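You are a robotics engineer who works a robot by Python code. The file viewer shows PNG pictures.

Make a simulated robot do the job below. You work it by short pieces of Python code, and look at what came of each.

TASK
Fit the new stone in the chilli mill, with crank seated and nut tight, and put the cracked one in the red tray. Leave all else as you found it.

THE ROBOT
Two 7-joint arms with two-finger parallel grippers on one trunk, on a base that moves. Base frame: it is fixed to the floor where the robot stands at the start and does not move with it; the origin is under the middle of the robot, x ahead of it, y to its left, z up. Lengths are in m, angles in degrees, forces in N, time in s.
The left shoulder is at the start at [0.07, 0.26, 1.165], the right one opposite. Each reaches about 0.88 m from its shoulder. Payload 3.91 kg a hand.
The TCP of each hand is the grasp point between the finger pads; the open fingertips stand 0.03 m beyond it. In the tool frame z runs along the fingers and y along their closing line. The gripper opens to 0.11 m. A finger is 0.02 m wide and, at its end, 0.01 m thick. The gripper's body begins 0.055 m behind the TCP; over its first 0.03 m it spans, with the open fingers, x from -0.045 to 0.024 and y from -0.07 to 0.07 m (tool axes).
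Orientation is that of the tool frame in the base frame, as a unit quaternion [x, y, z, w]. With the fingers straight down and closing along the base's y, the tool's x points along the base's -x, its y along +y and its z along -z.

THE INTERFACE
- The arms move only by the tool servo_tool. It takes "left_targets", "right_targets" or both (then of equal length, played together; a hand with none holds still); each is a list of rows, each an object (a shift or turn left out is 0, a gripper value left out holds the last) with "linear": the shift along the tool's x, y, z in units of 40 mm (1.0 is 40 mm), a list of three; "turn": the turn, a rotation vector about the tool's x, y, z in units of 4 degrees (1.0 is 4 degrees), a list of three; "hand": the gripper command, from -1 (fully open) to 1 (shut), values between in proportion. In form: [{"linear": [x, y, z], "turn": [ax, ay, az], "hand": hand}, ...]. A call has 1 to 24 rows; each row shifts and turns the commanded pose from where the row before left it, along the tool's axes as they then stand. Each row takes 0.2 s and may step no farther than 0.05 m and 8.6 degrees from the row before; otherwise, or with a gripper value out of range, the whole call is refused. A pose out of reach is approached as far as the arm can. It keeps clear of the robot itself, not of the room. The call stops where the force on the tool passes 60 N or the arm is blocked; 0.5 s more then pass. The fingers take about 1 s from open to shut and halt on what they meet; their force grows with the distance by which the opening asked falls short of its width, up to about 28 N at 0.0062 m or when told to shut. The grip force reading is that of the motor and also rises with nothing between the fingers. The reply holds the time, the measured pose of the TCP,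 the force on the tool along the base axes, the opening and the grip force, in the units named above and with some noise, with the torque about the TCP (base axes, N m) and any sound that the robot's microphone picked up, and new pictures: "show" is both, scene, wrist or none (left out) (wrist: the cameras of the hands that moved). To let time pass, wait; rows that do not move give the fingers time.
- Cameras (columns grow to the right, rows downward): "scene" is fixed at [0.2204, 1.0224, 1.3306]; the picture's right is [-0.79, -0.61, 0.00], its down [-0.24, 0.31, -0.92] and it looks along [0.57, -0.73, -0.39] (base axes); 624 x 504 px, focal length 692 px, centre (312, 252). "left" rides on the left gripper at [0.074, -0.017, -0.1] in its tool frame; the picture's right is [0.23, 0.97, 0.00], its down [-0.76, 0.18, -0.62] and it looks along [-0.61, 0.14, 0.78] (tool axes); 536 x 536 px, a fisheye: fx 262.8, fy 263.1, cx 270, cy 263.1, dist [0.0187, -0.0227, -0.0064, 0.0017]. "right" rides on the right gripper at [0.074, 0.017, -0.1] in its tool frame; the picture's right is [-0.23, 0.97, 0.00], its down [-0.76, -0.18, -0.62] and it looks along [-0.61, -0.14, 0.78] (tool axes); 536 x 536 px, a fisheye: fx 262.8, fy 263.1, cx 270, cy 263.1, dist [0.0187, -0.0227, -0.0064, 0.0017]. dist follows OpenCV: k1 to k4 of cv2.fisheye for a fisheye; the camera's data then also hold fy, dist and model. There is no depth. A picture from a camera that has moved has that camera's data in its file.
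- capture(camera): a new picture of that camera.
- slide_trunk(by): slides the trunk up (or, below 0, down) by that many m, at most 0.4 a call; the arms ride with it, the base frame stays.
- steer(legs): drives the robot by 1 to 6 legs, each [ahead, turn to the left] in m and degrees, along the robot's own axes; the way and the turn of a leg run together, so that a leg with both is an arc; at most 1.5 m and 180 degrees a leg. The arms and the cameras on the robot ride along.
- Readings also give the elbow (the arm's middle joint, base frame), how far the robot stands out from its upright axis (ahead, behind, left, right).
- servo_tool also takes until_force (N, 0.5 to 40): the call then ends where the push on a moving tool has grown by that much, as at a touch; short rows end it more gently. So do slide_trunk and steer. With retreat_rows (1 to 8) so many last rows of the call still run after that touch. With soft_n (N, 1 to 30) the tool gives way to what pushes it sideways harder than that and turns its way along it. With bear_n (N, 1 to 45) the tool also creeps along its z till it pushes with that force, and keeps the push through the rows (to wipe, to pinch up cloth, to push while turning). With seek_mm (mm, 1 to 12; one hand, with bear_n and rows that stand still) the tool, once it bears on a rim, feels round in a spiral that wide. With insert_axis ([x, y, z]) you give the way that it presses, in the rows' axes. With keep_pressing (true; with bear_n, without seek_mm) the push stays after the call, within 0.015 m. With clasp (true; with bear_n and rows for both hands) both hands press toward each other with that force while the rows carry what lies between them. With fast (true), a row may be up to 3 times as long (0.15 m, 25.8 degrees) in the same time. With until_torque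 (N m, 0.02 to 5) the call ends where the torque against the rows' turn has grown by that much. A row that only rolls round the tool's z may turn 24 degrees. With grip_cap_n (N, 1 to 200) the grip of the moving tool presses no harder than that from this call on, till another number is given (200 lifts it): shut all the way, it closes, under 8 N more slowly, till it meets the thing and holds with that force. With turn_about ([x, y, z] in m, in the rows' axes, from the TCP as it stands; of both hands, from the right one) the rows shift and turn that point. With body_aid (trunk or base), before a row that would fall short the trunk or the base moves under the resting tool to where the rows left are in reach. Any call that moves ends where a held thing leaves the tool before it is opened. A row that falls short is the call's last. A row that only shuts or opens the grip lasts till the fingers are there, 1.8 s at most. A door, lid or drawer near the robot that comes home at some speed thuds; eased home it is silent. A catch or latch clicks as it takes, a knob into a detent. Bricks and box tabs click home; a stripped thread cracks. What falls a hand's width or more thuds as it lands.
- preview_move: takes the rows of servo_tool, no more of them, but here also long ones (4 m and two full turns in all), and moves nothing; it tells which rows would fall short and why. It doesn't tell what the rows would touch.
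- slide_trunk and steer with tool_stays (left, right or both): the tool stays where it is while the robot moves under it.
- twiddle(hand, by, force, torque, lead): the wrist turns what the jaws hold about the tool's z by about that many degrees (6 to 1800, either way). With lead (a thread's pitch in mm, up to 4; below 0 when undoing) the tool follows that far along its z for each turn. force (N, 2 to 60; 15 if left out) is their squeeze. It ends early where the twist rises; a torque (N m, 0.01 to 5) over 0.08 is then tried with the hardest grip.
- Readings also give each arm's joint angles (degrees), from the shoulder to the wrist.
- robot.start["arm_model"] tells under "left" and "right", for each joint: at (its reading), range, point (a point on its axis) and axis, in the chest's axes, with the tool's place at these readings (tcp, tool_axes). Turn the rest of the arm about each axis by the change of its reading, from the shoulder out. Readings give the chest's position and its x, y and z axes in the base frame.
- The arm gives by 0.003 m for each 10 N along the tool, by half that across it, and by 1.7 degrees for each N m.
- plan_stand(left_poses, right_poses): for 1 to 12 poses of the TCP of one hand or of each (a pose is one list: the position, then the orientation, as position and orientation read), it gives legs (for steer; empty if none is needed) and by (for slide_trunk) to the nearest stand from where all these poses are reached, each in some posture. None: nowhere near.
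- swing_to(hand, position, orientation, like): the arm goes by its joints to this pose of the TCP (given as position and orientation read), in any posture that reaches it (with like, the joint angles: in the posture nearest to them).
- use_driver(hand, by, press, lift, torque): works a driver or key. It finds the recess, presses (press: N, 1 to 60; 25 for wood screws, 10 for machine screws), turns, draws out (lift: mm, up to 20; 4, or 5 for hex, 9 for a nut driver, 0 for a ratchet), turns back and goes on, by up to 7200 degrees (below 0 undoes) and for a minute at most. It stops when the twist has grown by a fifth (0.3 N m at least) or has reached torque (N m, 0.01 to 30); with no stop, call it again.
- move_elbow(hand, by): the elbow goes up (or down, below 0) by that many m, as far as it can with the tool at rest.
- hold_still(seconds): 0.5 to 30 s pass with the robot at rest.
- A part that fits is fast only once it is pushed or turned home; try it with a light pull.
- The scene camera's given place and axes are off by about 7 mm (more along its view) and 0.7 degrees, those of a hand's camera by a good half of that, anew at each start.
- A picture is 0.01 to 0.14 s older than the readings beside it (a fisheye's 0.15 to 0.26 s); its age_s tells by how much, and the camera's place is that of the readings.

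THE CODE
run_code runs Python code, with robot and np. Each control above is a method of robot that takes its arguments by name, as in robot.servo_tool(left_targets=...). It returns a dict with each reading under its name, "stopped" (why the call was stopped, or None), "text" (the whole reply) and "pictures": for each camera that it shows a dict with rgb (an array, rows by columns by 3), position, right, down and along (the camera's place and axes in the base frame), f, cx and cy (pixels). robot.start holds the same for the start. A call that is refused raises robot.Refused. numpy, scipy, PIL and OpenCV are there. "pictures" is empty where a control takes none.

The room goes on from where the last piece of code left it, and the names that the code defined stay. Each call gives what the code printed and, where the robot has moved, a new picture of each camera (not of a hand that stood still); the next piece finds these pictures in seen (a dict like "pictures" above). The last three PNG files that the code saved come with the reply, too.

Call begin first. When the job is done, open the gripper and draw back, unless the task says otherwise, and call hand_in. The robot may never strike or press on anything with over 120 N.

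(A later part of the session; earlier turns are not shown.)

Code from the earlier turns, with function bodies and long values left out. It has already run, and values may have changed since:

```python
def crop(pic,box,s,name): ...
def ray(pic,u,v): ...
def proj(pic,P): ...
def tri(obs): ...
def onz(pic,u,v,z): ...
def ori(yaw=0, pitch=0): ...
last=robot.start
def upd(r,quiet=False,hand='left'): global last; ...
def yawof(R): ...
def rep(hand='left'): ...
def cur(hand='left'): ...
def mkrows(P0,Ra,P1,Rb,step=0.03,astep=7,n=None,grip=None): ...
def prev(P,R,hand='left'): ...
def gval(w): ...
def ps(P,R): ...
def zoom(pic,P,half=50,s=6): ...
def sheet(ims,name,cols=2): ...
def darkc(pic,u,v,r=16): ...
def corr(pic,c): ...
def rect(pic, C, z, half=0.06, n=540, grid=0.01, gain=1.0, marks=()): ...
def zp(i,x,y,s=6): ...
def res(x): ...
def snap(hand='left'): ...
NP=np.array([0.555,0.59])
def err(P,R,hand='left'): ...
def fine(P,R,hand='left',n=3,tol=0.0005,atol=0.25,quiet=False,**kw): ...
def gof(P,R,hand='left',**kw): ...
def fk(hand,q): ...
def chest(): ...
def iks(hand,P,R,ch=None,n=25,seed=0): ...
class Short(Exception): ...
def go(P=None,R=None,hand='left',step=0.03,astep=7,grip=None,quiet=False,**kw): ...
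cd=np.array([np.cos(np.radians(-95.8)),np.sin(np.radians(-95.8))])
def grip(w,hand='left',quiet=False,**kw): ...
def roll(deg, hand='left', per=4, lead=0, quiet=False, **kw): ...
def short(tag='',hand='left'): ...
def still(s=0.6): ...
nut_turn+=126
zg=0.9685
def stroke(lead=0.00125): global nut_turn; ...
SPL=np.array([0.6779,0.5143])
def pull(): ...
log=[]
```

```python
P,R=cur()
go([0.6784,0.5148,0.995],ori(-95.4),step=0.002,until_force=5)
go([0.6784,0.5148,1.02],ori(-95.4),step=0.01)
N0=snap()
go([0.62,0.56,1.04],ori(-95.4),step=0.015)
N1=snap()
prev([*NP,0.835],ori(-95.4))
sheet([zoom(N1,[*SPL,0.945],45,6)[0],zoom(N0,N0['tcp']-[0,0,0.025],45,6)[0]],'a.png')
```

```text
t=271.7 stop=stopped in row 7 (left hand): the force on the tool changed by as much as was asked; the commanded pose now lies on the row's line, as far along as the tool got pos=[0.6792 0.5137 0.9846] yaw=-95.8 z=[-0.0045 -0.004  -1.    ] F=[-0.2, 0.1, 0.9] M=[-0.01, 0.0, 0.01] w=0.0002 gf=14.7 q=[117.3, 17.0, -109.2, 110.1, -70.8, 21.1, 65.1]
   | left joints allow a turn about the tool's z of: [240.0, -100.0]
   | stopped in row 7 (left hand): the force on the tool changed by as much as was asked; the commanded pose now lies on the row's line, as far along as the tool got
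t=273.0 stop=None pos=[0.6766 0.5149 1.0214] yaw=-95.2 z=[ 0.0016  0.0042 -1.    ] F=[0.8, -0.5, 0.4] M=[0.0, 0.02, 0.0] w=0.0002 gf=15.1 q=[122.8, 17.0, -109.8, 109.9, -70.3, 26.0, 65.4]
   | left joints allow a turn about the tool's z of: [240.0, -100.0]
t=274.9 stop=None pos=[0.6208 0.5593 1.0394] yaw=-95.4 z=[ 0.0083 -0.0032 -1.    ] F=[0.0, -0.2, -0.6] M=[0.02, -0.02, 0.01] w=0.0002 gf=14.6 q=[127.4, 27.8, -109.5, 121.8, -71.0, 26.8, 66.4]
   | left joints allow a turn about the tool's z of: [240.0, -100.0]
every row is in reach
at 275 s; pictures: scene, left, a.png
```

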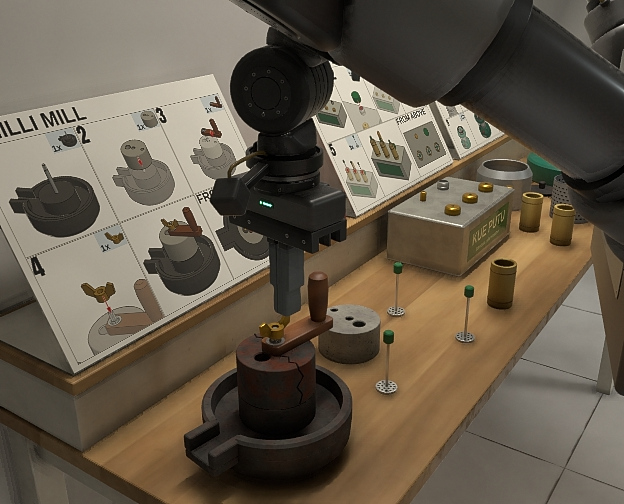

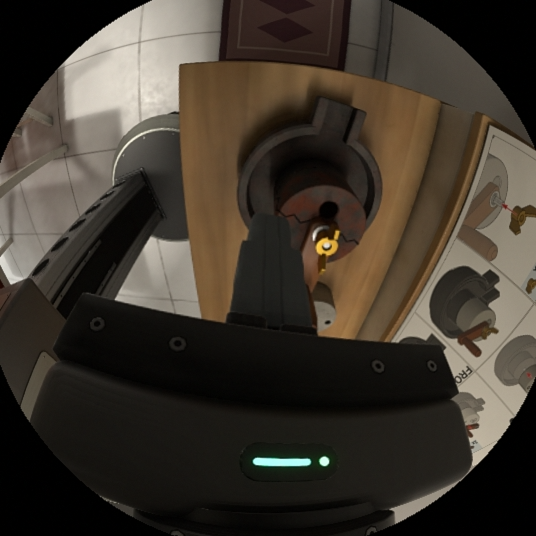

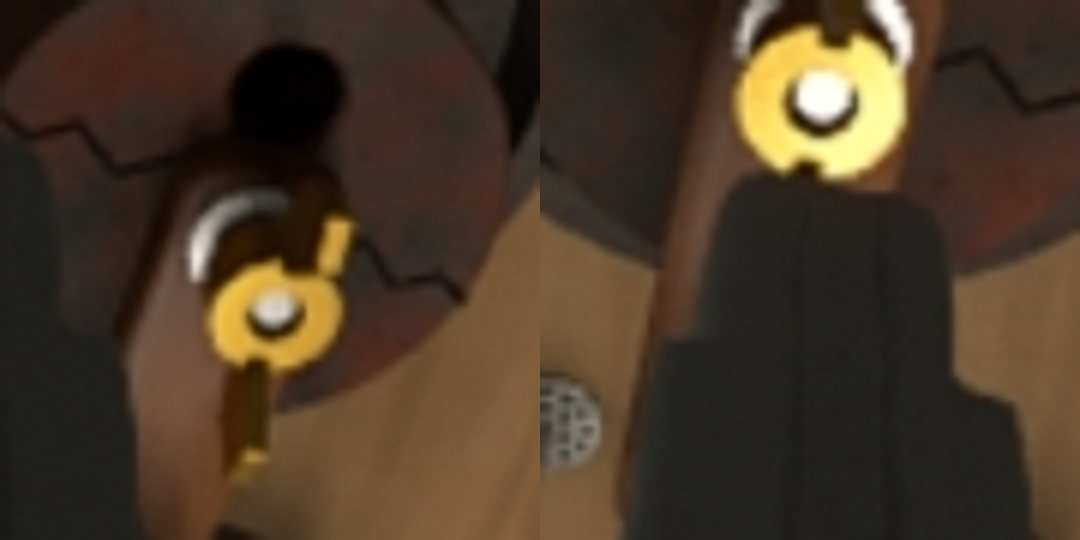

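```python
grip(0.06,quiet=True)
gof([0.625,0.514,0.99],ori(-20));A=snap()
go([0.66,0.514,1.03],ori(-60),quiet=True)
gof([*SPL,1.0],ori(-95.5));B=snap()
sheet([zoom(A,[*SPL,0.95],45,6)[0],rect(B,SPL,0.965,0.035,gain=1.3),rect(B,SPL,0.9535,0.035,gain=1.3),zoom(robot.capture(camera='scene')['pictures']['scene'],[*SPL,0.955],27,10)[0]],'a.png')
```

```text
t=281.3 stop=None pos=[0.6255 0.515  0.9906] yaw=-20.5 z=[ 0.002  -0.0004 -1.    ] F=[-0.9, -0.2, 0.7] M=[0.02, -0.02, 0.0] w=0.0606 gf=0.0 q=[119.0, 21.6, -106.2, 123.3, -70.8, 19.6, 149.4]
   | left joints allow a turn about the tool's z of: [320.0, -20.0]
t=286.7 stop=None pos=[0.6785 0.5144 1.0011] yaw=-95.6 z=[ 0.0016  0.0042 -1.    ] F=[0.2, -1.0, 0.8] M=[-0.03, 0.03, -0.01] w=0.0606 gf=0.0 q=[121.4, 16.1, -112.1, 110.3, -67.8, 23.6, 65.9]
   | left joints allow a turn about the tool's z of: [240.0, -100.0]
at 287 s; pictures: scene, left, a.png
```

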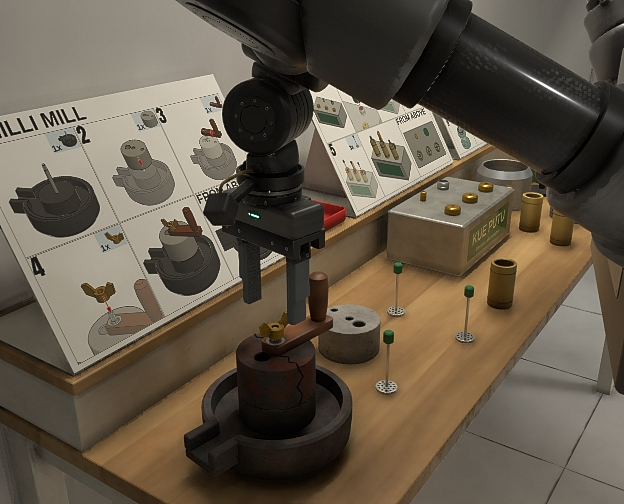

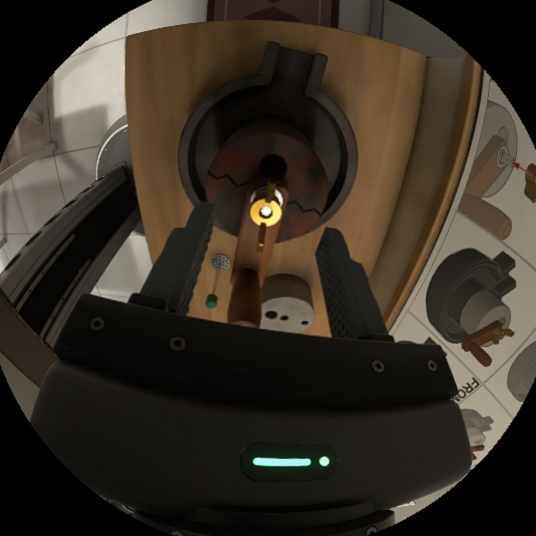

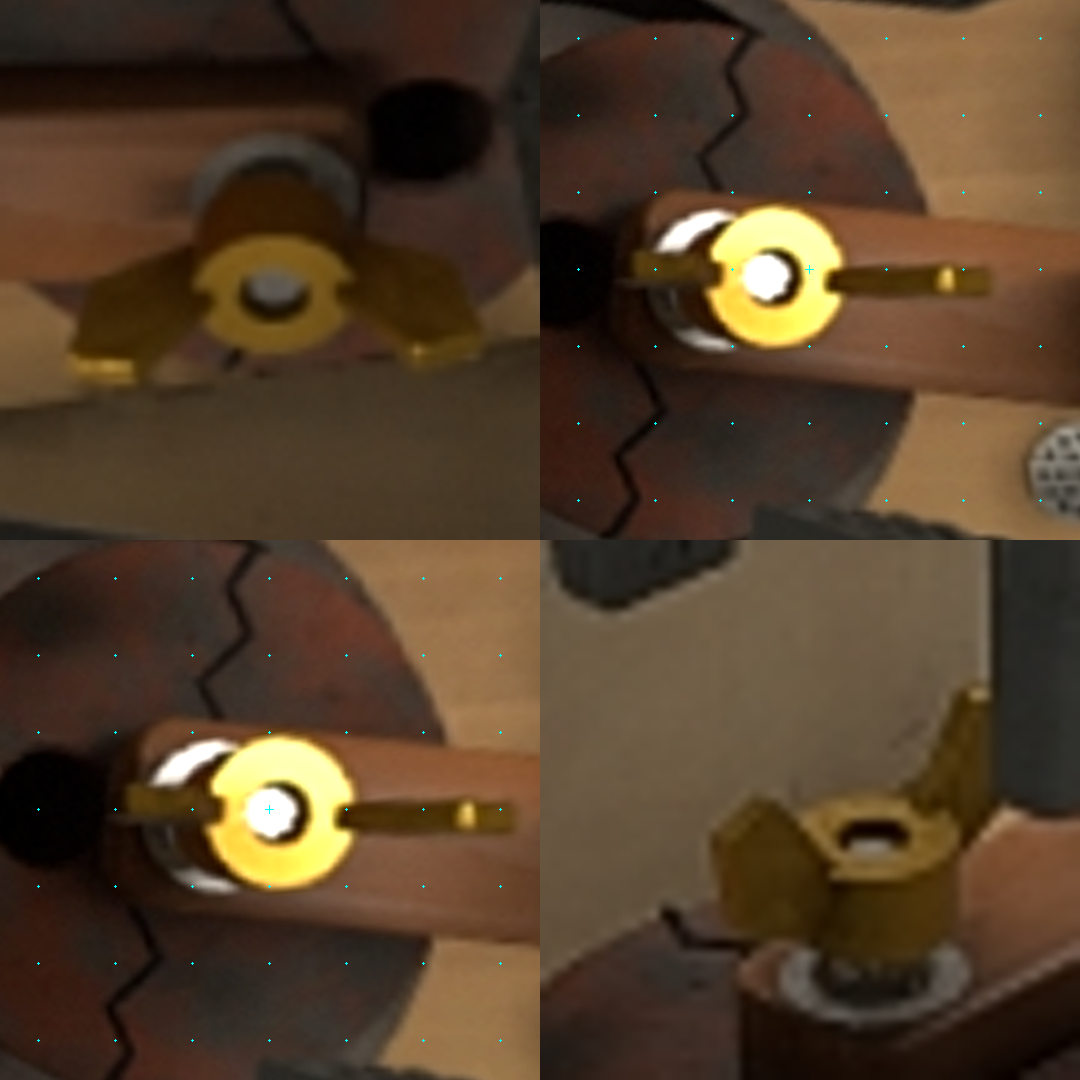

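```python
grip(0.032,quiet=True)
gof([*SPL,0.968],ori(-92.5),step=0.005,until_force=4)
grip(None);log=[snap()]
for i in range(3):
    r=upd(robot.servo_tool(left_targets=[{'linear':[0,0,-0.001/0.04]}]*4,until_force=4),True);short(str(r['stopped']))
    log.append(snap())
    if r['stopped'] or last['left_grip_width']<0.015:break
sheet([zoom(v,v['tcp']-[0,0,0.018],45,6)[0] for v in log],'a.png')
```

```text
t=291.6 stop=None pos=[0.6776 0.5138 0.9687] yaw=-92.6 z=[ 0.007  -0.0016 -1.    ] F=[-0.3, -0.7, -0.2] M=[0.0, 0.01, -0.01] w=0.0321 gf=0.0 q=[118.2, 16.2, -113.8, 111.6, -65.7, 19.4, 69.9]
   | left joints allow a turn about the tool's z of: [250.0, -100.0]
t=292.6 stop=None pos=[0.6779 0.5138 0.9686] yaw=-92.6 z=[ 0.007  -0.0016 -1.    ] F=[1.9, 0.1, 0.4] M=[0.0, -0.04, 0.0] w=0.018 gf=28.4 q=[118.2, 16.2, -113.8, 111.5, -65.6, 19.3, 69.9]
   | left joints allow a turn about the tool's z of: [250.0, -100.0]
None t=294.3 [0.6779 0.5143 0.9718] yaw -92.6 [ 0.007  -0.0016] F [0.7, -0.8, 0.3] M [-0.01, -0.01, -0.02] w 0.018 q7 69.6 []
None t=296.0 [0.6786 0.5145 0.9763] yaw -92.6 [ 0.007  -0.0016] F [-1.0, -0.2, 0.2] M [-0.05, -0.05, 0.03] w 0.018 q7 69.5 []
None t=297.6 [0.6777 0.5159 0.9801] yaw -92.6 [ 0.007  -0.0016] F [-0.4, -0.5, -0.7] M [0.0, 0.02, 0.0] w 0.018 q7 69.4 []
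at 298 s; pictures: scene, left, a.png
```

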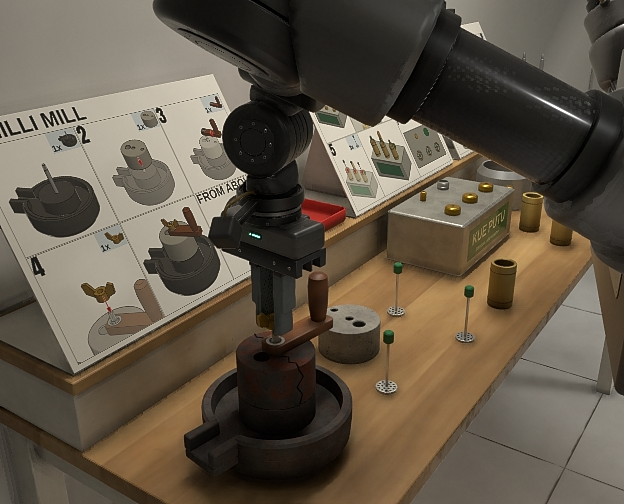

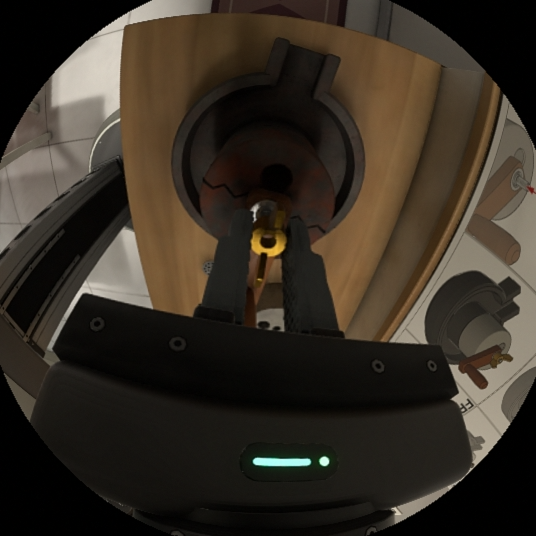

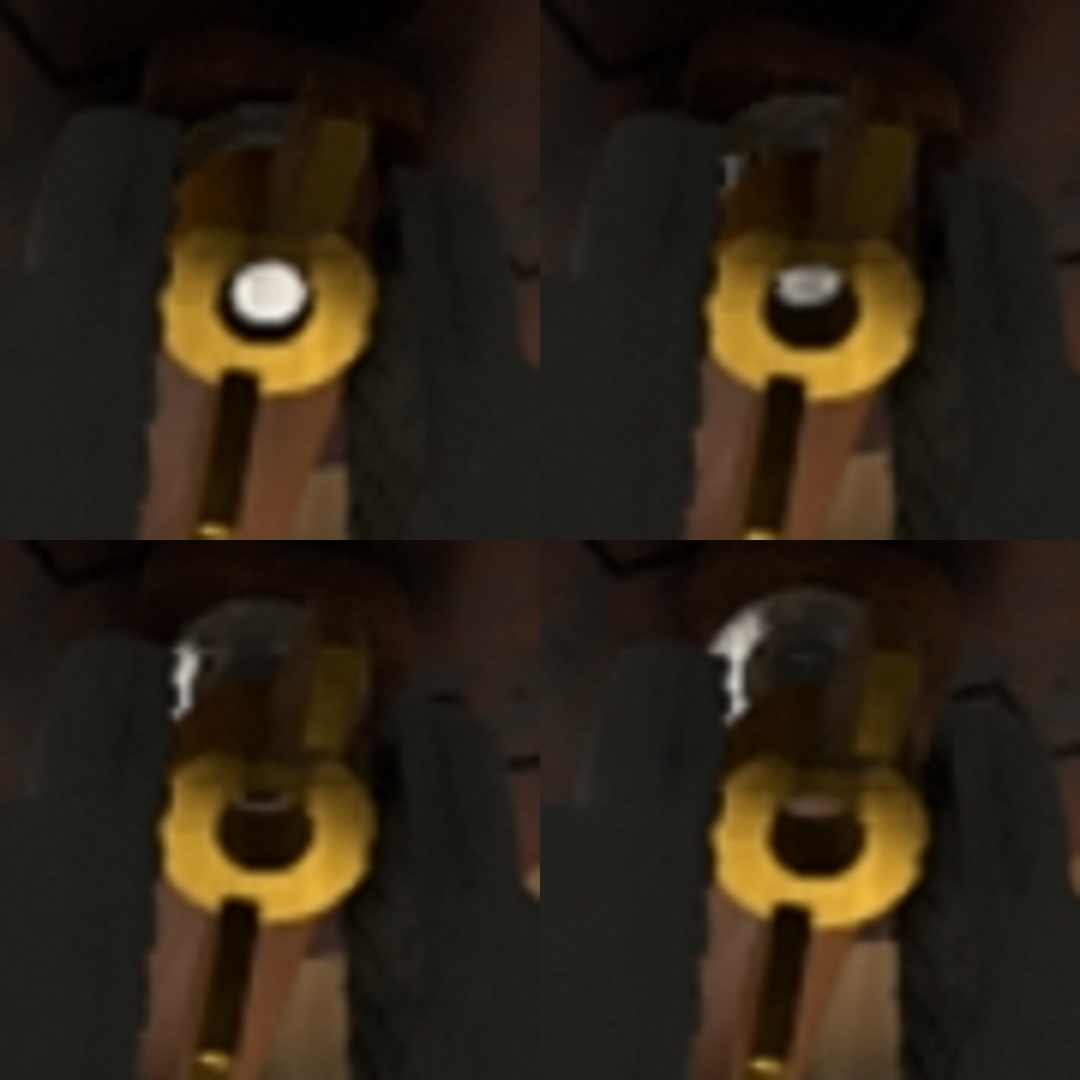

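```python
NH=log[-1]
go([*SPL,1.005],ori(-92.5),step=0.008,quiet=True);short()
assert last['left_grip_width']>0.015
go([*NP,1.0],ori(-92.5),step=0.012,quiet=True);short();a=snap()
assert last['left_grip_width']>0.015
sheet([zoom(v,v['tcp']-[0,0,0.018],45,6)[0] for v in (NH,a)],'a.png')
prev([*NP,0.828],ori(-10))
prev([*NP,0.828],ori(-170))
```

```text
t=299.3 [0.6787 0.5118 1.0063] yaw -92.6 [-0.0071 -0.0013] F [0.2, 0.2, 0.0] M [0.01, -0.02, 0.03] w 0.018 q7 68.7 []
 t=302.3 [0.5531 0.5901 0.9995] yaw -92.8 [0.0014 0.0014] F [0.0, 0.1, -0.8] M [0.02, 0.0, 0.0] w 0.018 q7 73.5 []
every row is in reach
every row is in reach
at 303 s; pictures: scene, left, a.png
```

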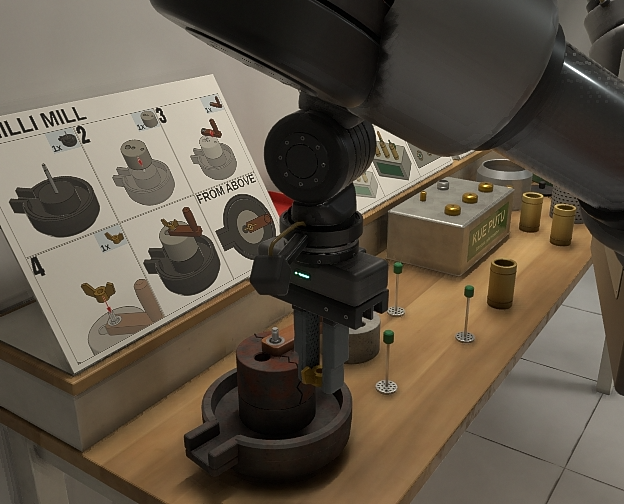

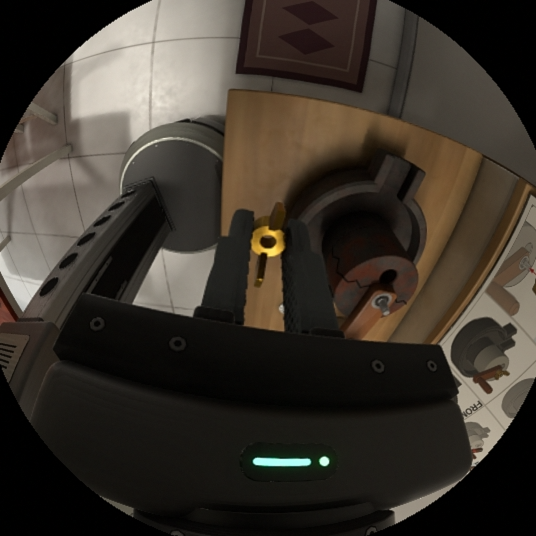

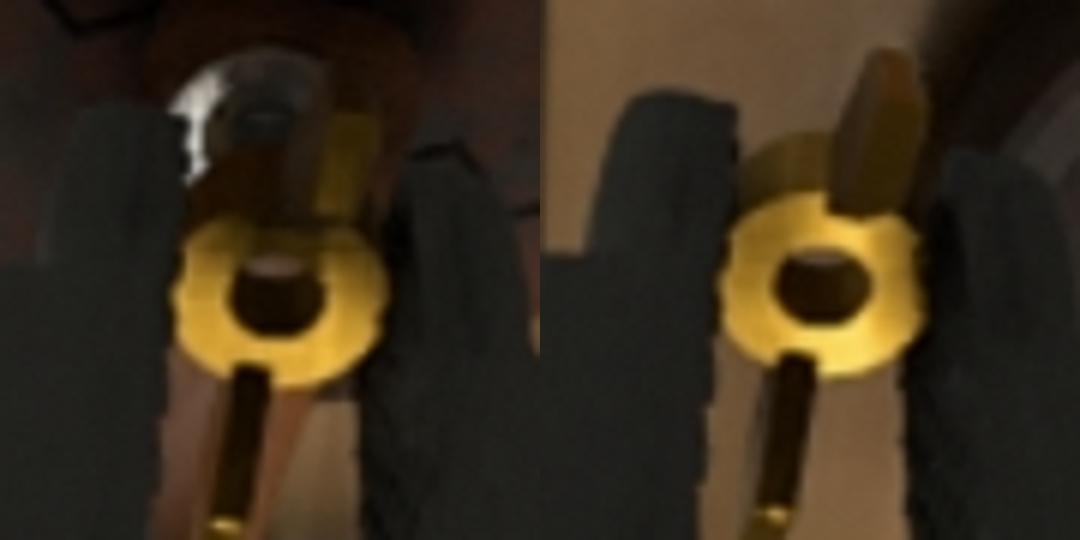

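```python
go([*NP,0.97],ori(-35),step=0.012,astep=5,quiet=True);short()
gof([*NP,0.845],ori(-35),step=0.012,until_force=6)
assert last['left_grip_width']>0.015 and not last['stopped']
go([*NP,0.825],ori(-35),step=0.001,until_force=2.5)
a=snap();NPOS=cur()[0]
grip(0.026,quiet=True);grip(0.04,quiet=True);b=snap()
go([*NP,0.88],ori(-35),step=0.008);c_=snap()
sheet([zoom(v,[*NP,0.81],45,6)[0] for v in (a,b,c_)],'a.png')
```

```text
t=305.6 [0.5545 0.5924 0.9682] yaw -34.9 [ 0.0019 -0.0006] F [0.5, -0.3, -0.4] M [0.01, 0.01, 0.02] w 0.018 q7 131.1 []
t=312.2 stop=None pos=[0.5554 0.5909 0.8448] yaw=-34.9 z=[ 0.0013 -0.0025 -1.    ] F=[0.7, 0.7, -0.5] M=[-0.01, 0.01, 0.0] w=0.018 gf=28.4 q=[104.7, 33.3, -122.1, 132.3, -63.9, -6.3, 127.8]
   | left joints allow a turn about the tool's z of: [300.0, -40.0]
t=316.1 stop=stopped in row 17 (left hand): the force on the tool changed by as much as was asked; the commanded pose now lies on the row's line, as far along as the tool got pos=[0.5538 0.5914 0.8307] yaw=-35.4 z=[-0.0045  0.0056 -1.    ] F=[0.0, -0.1, 0.6] M=[0.01, 0.01, -0.02] w=0.018 gf=27.7 q=[102.5, 32.7, -122.6, 131.0, -63.8, -8.1, 126.6]
   | left joints allow a turn about the tool's z of: [300.0, -40.0]
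   | stopped in row 17 (left hand): the force on the tool changed by as much as was asked; the commanded pose now lies on the row's line, as far along as the tool got
t=321.4 stop=None pos=[0.5556 0.5879 0.8788] yaw=-35.0 z=[ 0.0019 -0.0006 -1.    ] F=[-0.5, 0.2, 0.1] M=[0.03, 0.01, 0.01] w=0.0401 gf=0.1 q=[109.1, 34.0, -119.4, 134.4, -65.9, -1.2, 129.8]
   | left joints allow a turn about the tool's z of: [300.0, -40.0]
at 322 s; pictures: scene, left, a.png
```

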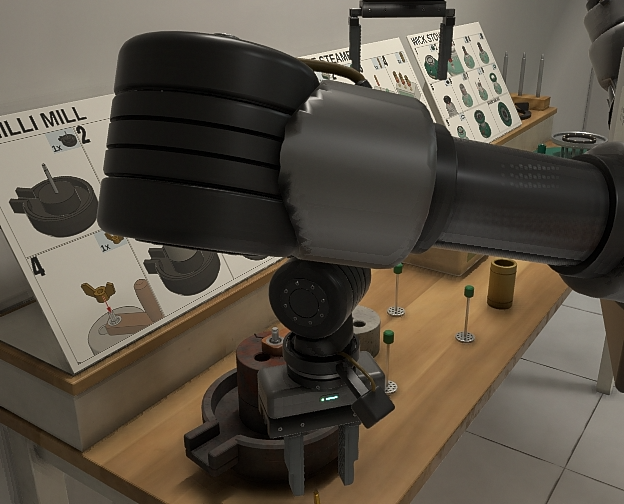

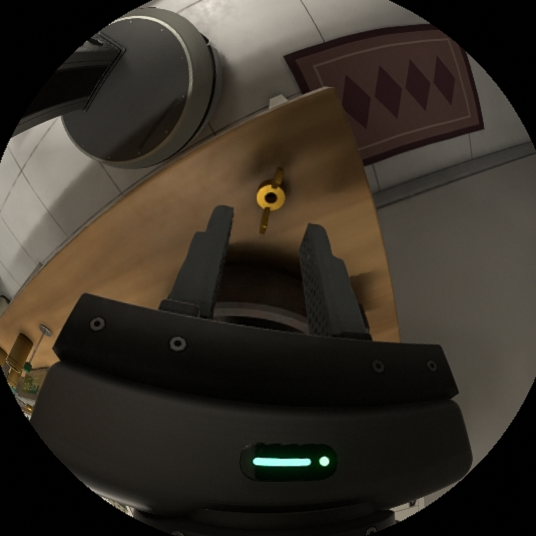

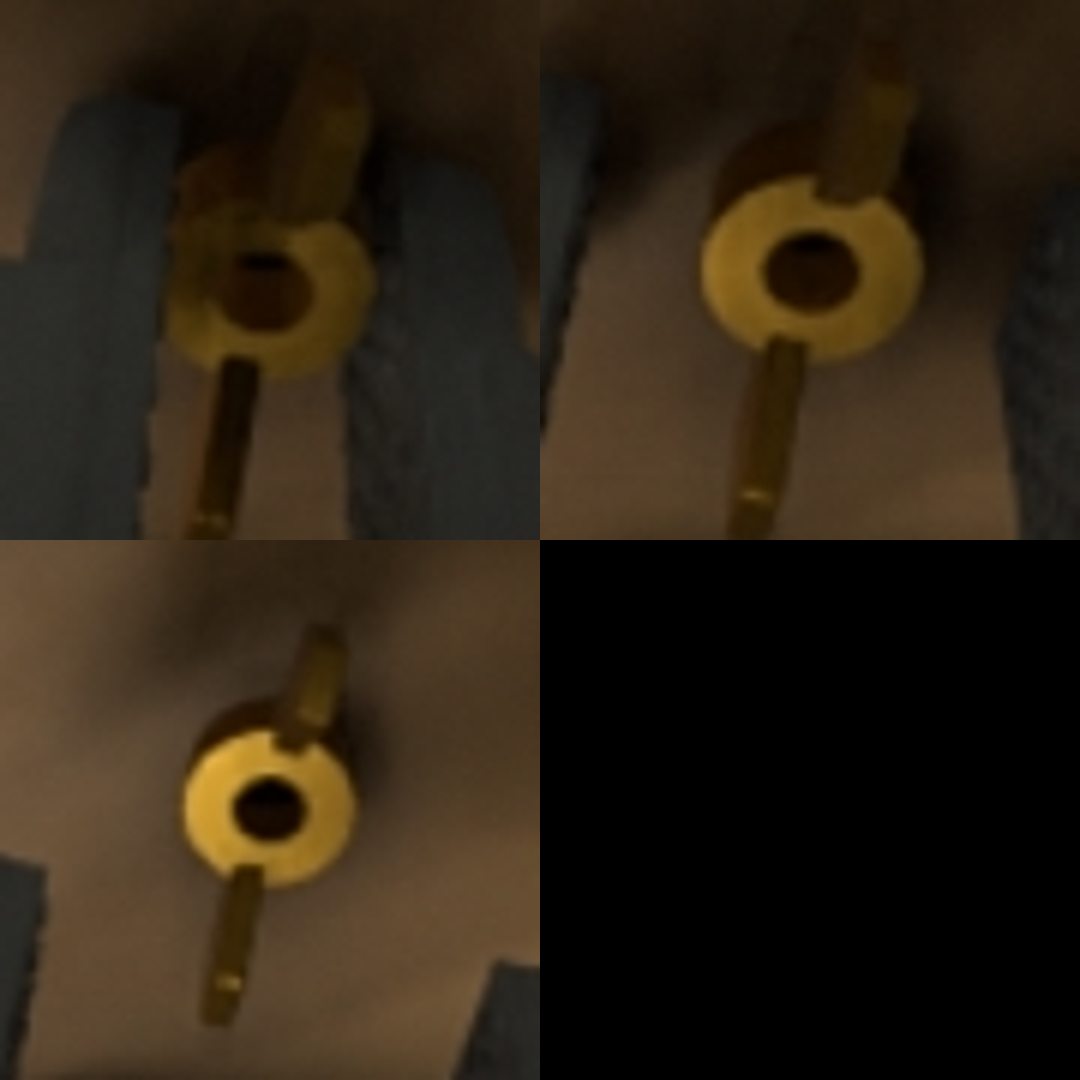

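```python
go([*NP,1.04],ori(-60),quiet=True)
Pc=SPL+0.032*cd
go([*Pc,1.04],ori(-95.8),quiet=True)
grip(0.042,quiet=True)
gof([*Pc,0.99],ori(-95.8));A=snap()
sheet([rect(A,SPL+0.025*cd,0.936,0.05,n=900,gain=1.5,marks=[(*SPL,0.011)])],'a.png',1)
```

```text
t=329.3 stop=None pos=[0.6741 0.4807 0.9876] yaw=-95.8 z=[ 0.0045  0.004  -1.    ] F=[-0.4, 0.9, -0.6] M=[0.0, -0.04, -0.02] w=0.0419 gf=0.2 q=[120.4, 12.3, -111.8, 111.8, -65.4, 21.9, 71.4]
   | left joints allow a turn about the tool's z of: [250.0, -100.0]
at 330 s; pictures: scene, left, a.png
```

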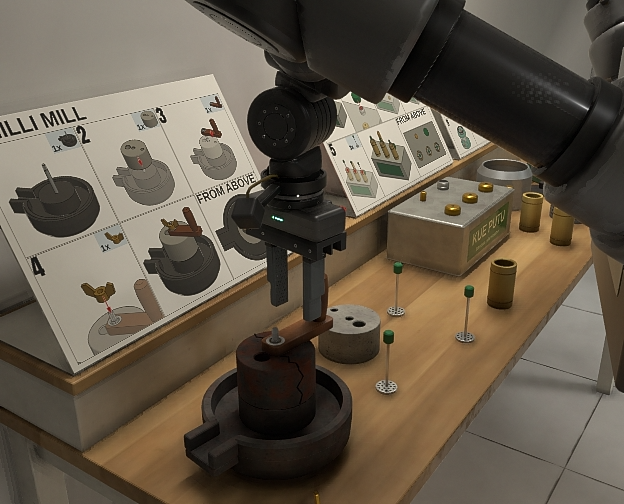

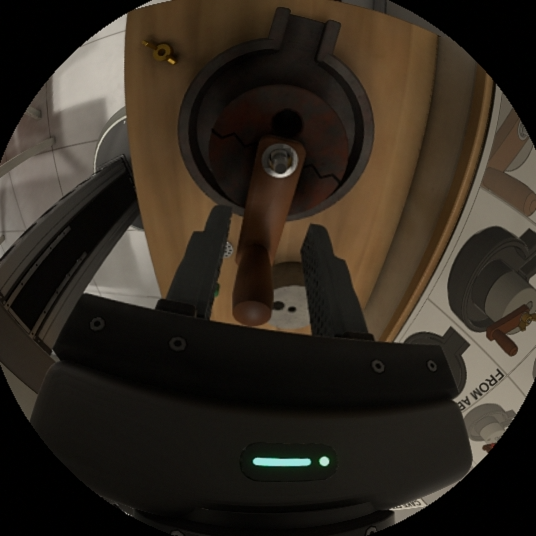

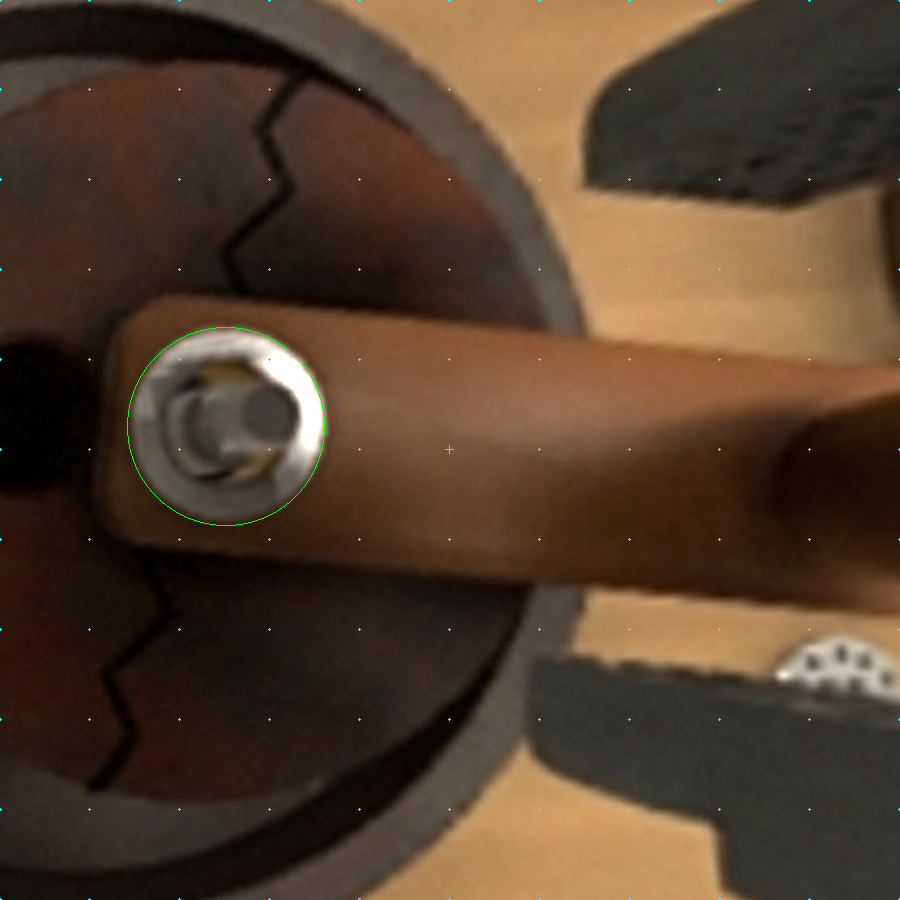

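```python
gof([*Pc,0.962],ori(-95.7),step=0.005,until_force=4)
go([*Pc,0.945],ori(-95.7),step=0.001,until_force=2.5)
zs_L=cur()[0][2]
fine([*Pc,zs_L+0.001],ori(-95.7))
grip(None);CG=cur();log=[snap()]
for i in range(3):
    r=upd(robot.servo_tool(left_targets=[{'linear':[0,0,-0.001/0.04]}]*5,until_force=5),True);short(str(r['stopped']))
    log.append(snap())
    if r['stopped'] or last['left_grip_width']<0.02:break
sheet([zoom(v,v['tcp']+[0,0.015,-0.018],68,4)[0] for v in log],'a.png')
sheet([zoom(robot.capture(camera='scene')['pictures']['scene'],[*Pc,0.955],60,7)[0]],'b.png',1)
```

```text
t=333.3 stop=None pos=[0.6744 0.4841 0.9624] yaw=-95.8 z=[-0.011   0.0062 -0.9999] F=[0.0, 0.0, -0.7] M=[0.0, 0.02, 0.03] w=0.0419 gf=0.1 q=[117.8, 11.8, -113.9, 111.6, -64.0, 19.4, 71.2]
   | left joints allow a turn about the tool's z of: [250.0, -100.0]
t=336.4 stop=stopped in row 13 (left hand): the force on the tool changed by as much as was asked; the commanded pose now lies on the row's line, as far along as the tool got pos=[0.6743 0.4826 0.9512] yaw=-95.8 z=[ 0.0028 -0.0001 -1.    ] F=[0.1, 0.3, 0.6] M=[0.01, 0.01, -0.01] w=0.0419 gf=0.3 q=[116.5, 11.8, -114.1, 112.2, -63.6, 17.1, 71.7]
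   | left joints allow a turn about the tool's z of: [250.0, -100.0]
   | stopped in row 13 (left hand): the force on the tool changed by as much as was asked; the commanded pose now lies on the row's line, as far along as the tool got
t=338.0 stop=None pos=[0.6741 0.4803 0.9523] yaw=-96.0 z=[ 0.0043  0.0012 -1.    ] F=[-0.2, 0.0, -0.7] M=[0.0, 0.0, -0.02] w=0.0419 gf=0.1 q=[116.5, 11.7, -113.9, 112.4, -63.6, 17.1, 72.1]
   | left joints allow a turn about the tool's z of: [250.0, -100.0]
t=339.2 stop=None pos=[0.674  0.4808 0.9522] yaw=-96.0 z=[ 0.0058  0.0025 -1.    ] F=[0.1, -0.3, 0.5] M=[-0.06, 0.0, -0.02] w=0.0272 gf=27.7 q=[116.5, 11.7, -113.9, 112.4, -63.6, 17.1, 72.1]
   | left joints allow a turn about the tool's z of: [250.0, -100.0]
None t=341.0 [0.6745 0.4816 0.9559] yaw -96.0 [0.0058 0.0025] F [0.5, 0.2, -1.3] M [0.05, 0.0, -0.04] w 0.0272 q7 71.9 []
None t=342.9 [0.676  0.4812 0.9617] yaw -96.0 [0.0043 0.0012] F [0.6, 0.9, -0.2] M [-0.04, -0.02, 0.02] w 0.0272 q7 71.8 []
None t=344.8 [0.675  0.4815 0.9665] yaw -96.0 [0.0043 0.0012] F [-0.4, 0.0, -0.2] M [-0.01, 0.03, 0.0] w 0.0272 q7 71.9 []
at 345 s; pictures: scene, left, a.png, b.png
```

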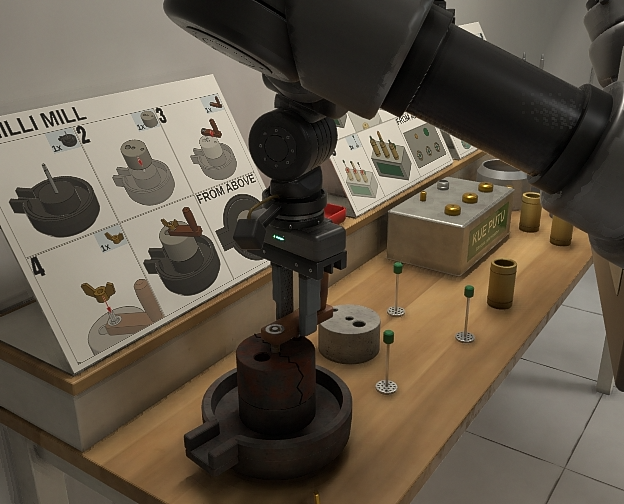

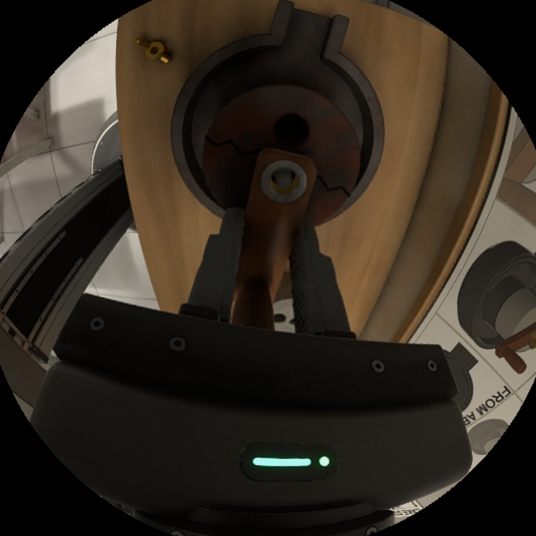

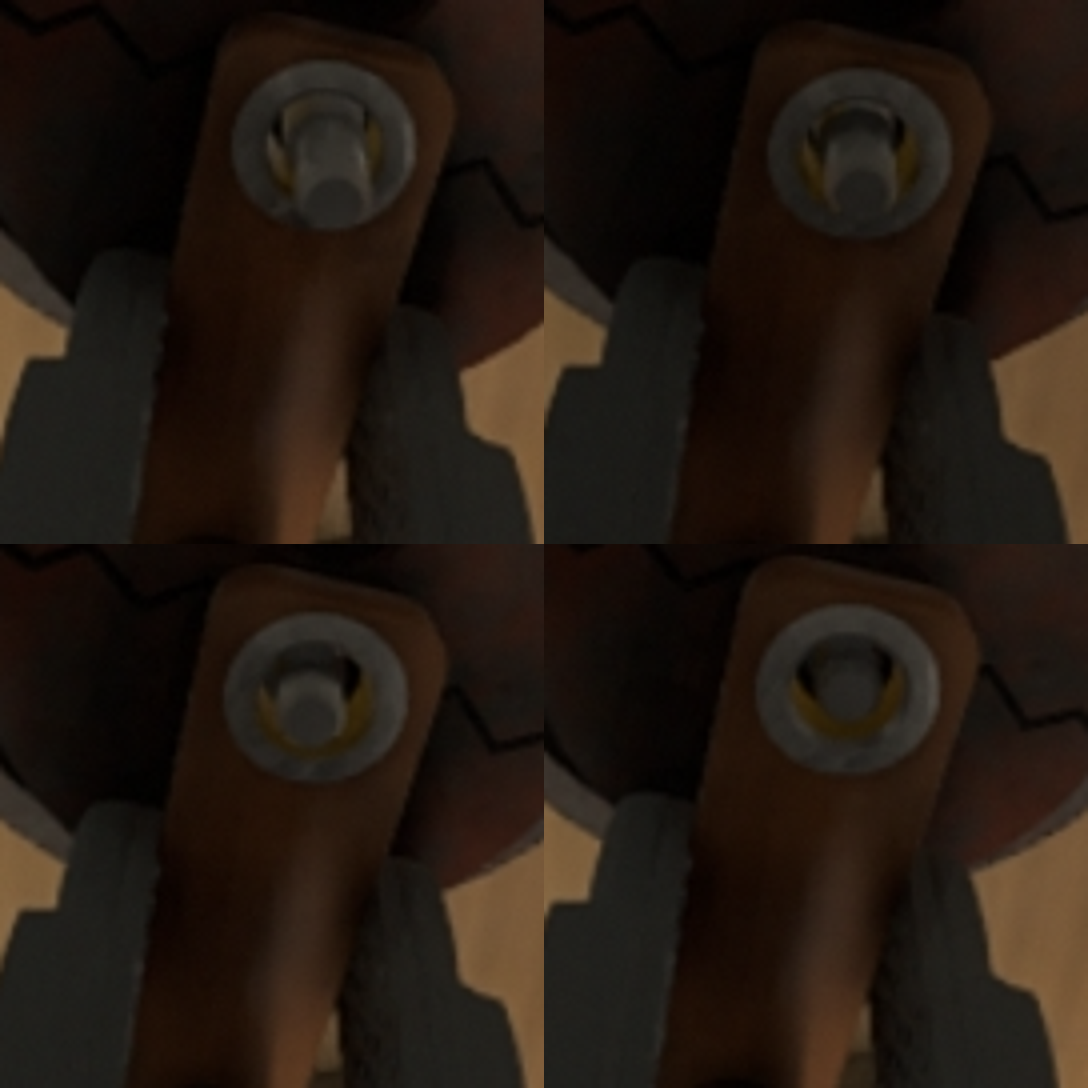

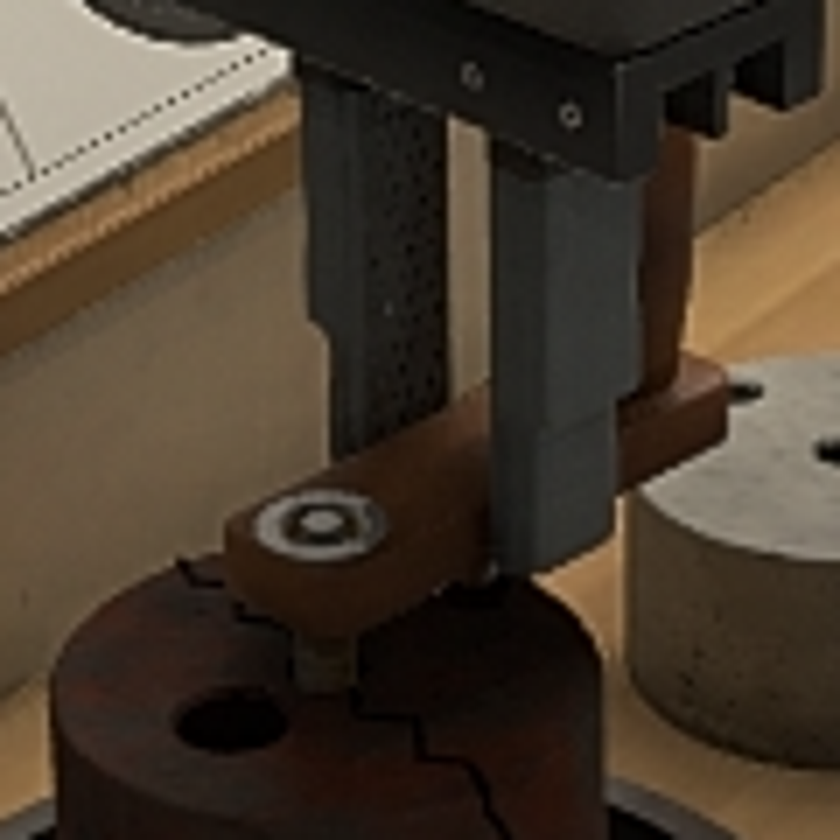

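```python
CG_pic=log[0]
r=upd(robot.servo_tool(left_targets=[{'linear':[0,0,-0.0015/0.04]}]*20,until_force=5),True);short(str(r['stopped']))
assert not r['stopped']
CH_pic=snap()
sc=robot.capture(camera='scene')['pictures']['scene']
go([*Pc,1.04],ori(-95.7),step=0.01,quiet=True)
go([0.60,0.70,1.06],ori(-95.7),step=0.015)
sheet([zoom(sc,[*Pc,0.96],60,7)[0]],'b.png',1)
print(last['left_elbow'])
```

```text
None t=349.6 [0.6743 0.4819 0.997 ] yaw -96.0 [0.0043 0.0012] F [-0.6, 0.1, -0.6] M [-0.03, -0.02, 0.0] w 0.0272 q7 71.2 []
t=355.3 stop=None pos=[0.6005 0.7002 1.0587] yaw=-95.8 z=[-0.0011  0.0071 -1.    ] F=[-0.7, -0.5, -1.2] M=[0.0, -0.01, 0.0] w=0.0272 gf=27.3 q=[136.8, 39.9, -126.8, 113.0, -73.4, 29.9, 38.8]
   | left joints allow a turn about the tool's z of: [210.0, -130.0]
[0.3723, 0.7846, 1.3611]
at 355 s; pictures: scene, left, b.png
```

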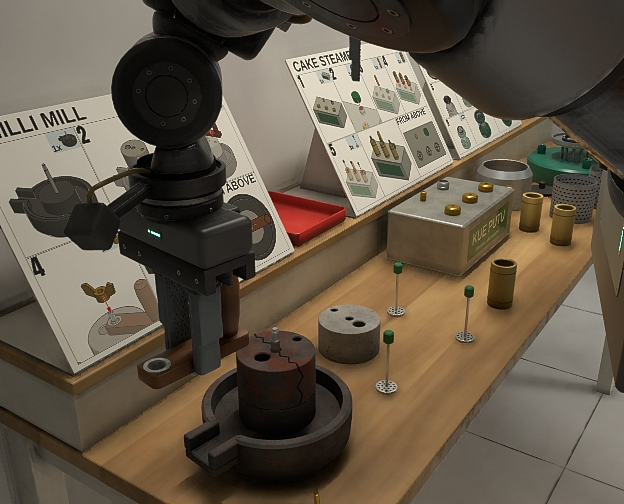

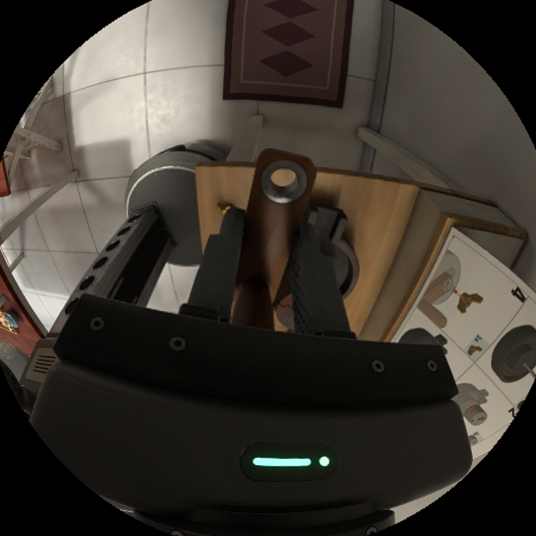

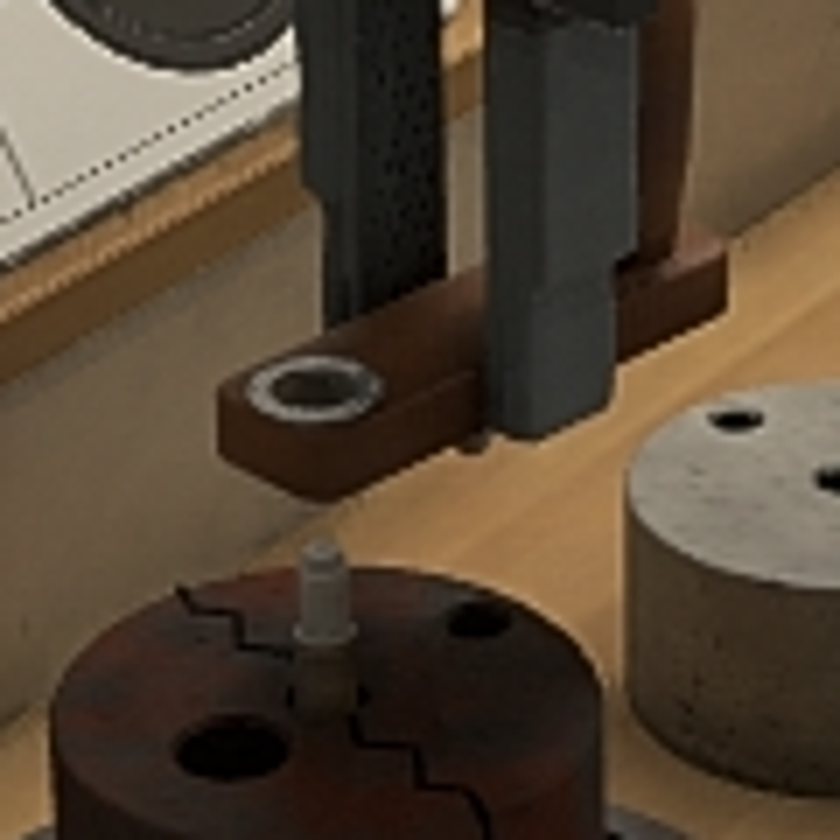

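```python
go([0.62,0.77,1.04],ori(-95.7),step=0.015)
prev([0.678,0.514,1.04],ori(-105),'right')
go([0.70,0.35,1.08],ori(-80),'right',quiet=True)
gof([0.677,0.515,1.01],ori(-15),'right');A=snap('right')
gof([0.677,0.515,1.01],ori(-105),'right');B=snap('right')
print(last['right_elbow'])
sheet([rect(v,[0.677,0.515],z,0.05,gain=1.6) for z in (0.9275,0.954) for v in (A,B)],'a.png')
```

```text
t=356.7 stop=None pos=[0.6202 0.7702 1.0398] yaw=-95.8 z=[ 0.0054 -0.0059 -1.    ] F=[0.5, -0.5, 0.2] M=[-0.01, 0.01, 0.0] w=0.0272 gf=27.6 q=[133.7, 41.3, -132.9, 100.0, -73.3, 29.1, 23.7]
   | left joints allow a turn about the tool's z of: [200.0, -150.0]
every row is in reach
t=363.3 stop=None pos=[0.6779 0.5154 1.01  ] yaw=-15.1 z=[-0.0065 -0.0032 -1.    ] F=[0.0, -0.2, -0.6] M=[0.02, 0.01, 0.04] w=0.1099 gf=0.0 q=[122.0, -20.2, -113.2, 73.9, -64.0, 38.4, -136.6]
   | right joints allow a turn about the tool's z of: [320.0, 0.0]
t=368.4 stop=None pos=[0.677  0.5156 1.0113] yaw=-104.7 z=[ 0.0016  0.0012 -1.    ] F=[-0.5, 0.5, 0.3] M=[0.0, 0.01, 0.0] w=0.1099 gf=0.1 q=[119.1, -19.7, -108.4, 72.2, -70.7, 34.5, -50.4]
   | right joints allow a turn about the tool's z of: [230.0, -30.0]
[0.6657, 0.2684, 1.3108]
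at 369 s; pictures: scene, right, left, a.png
```

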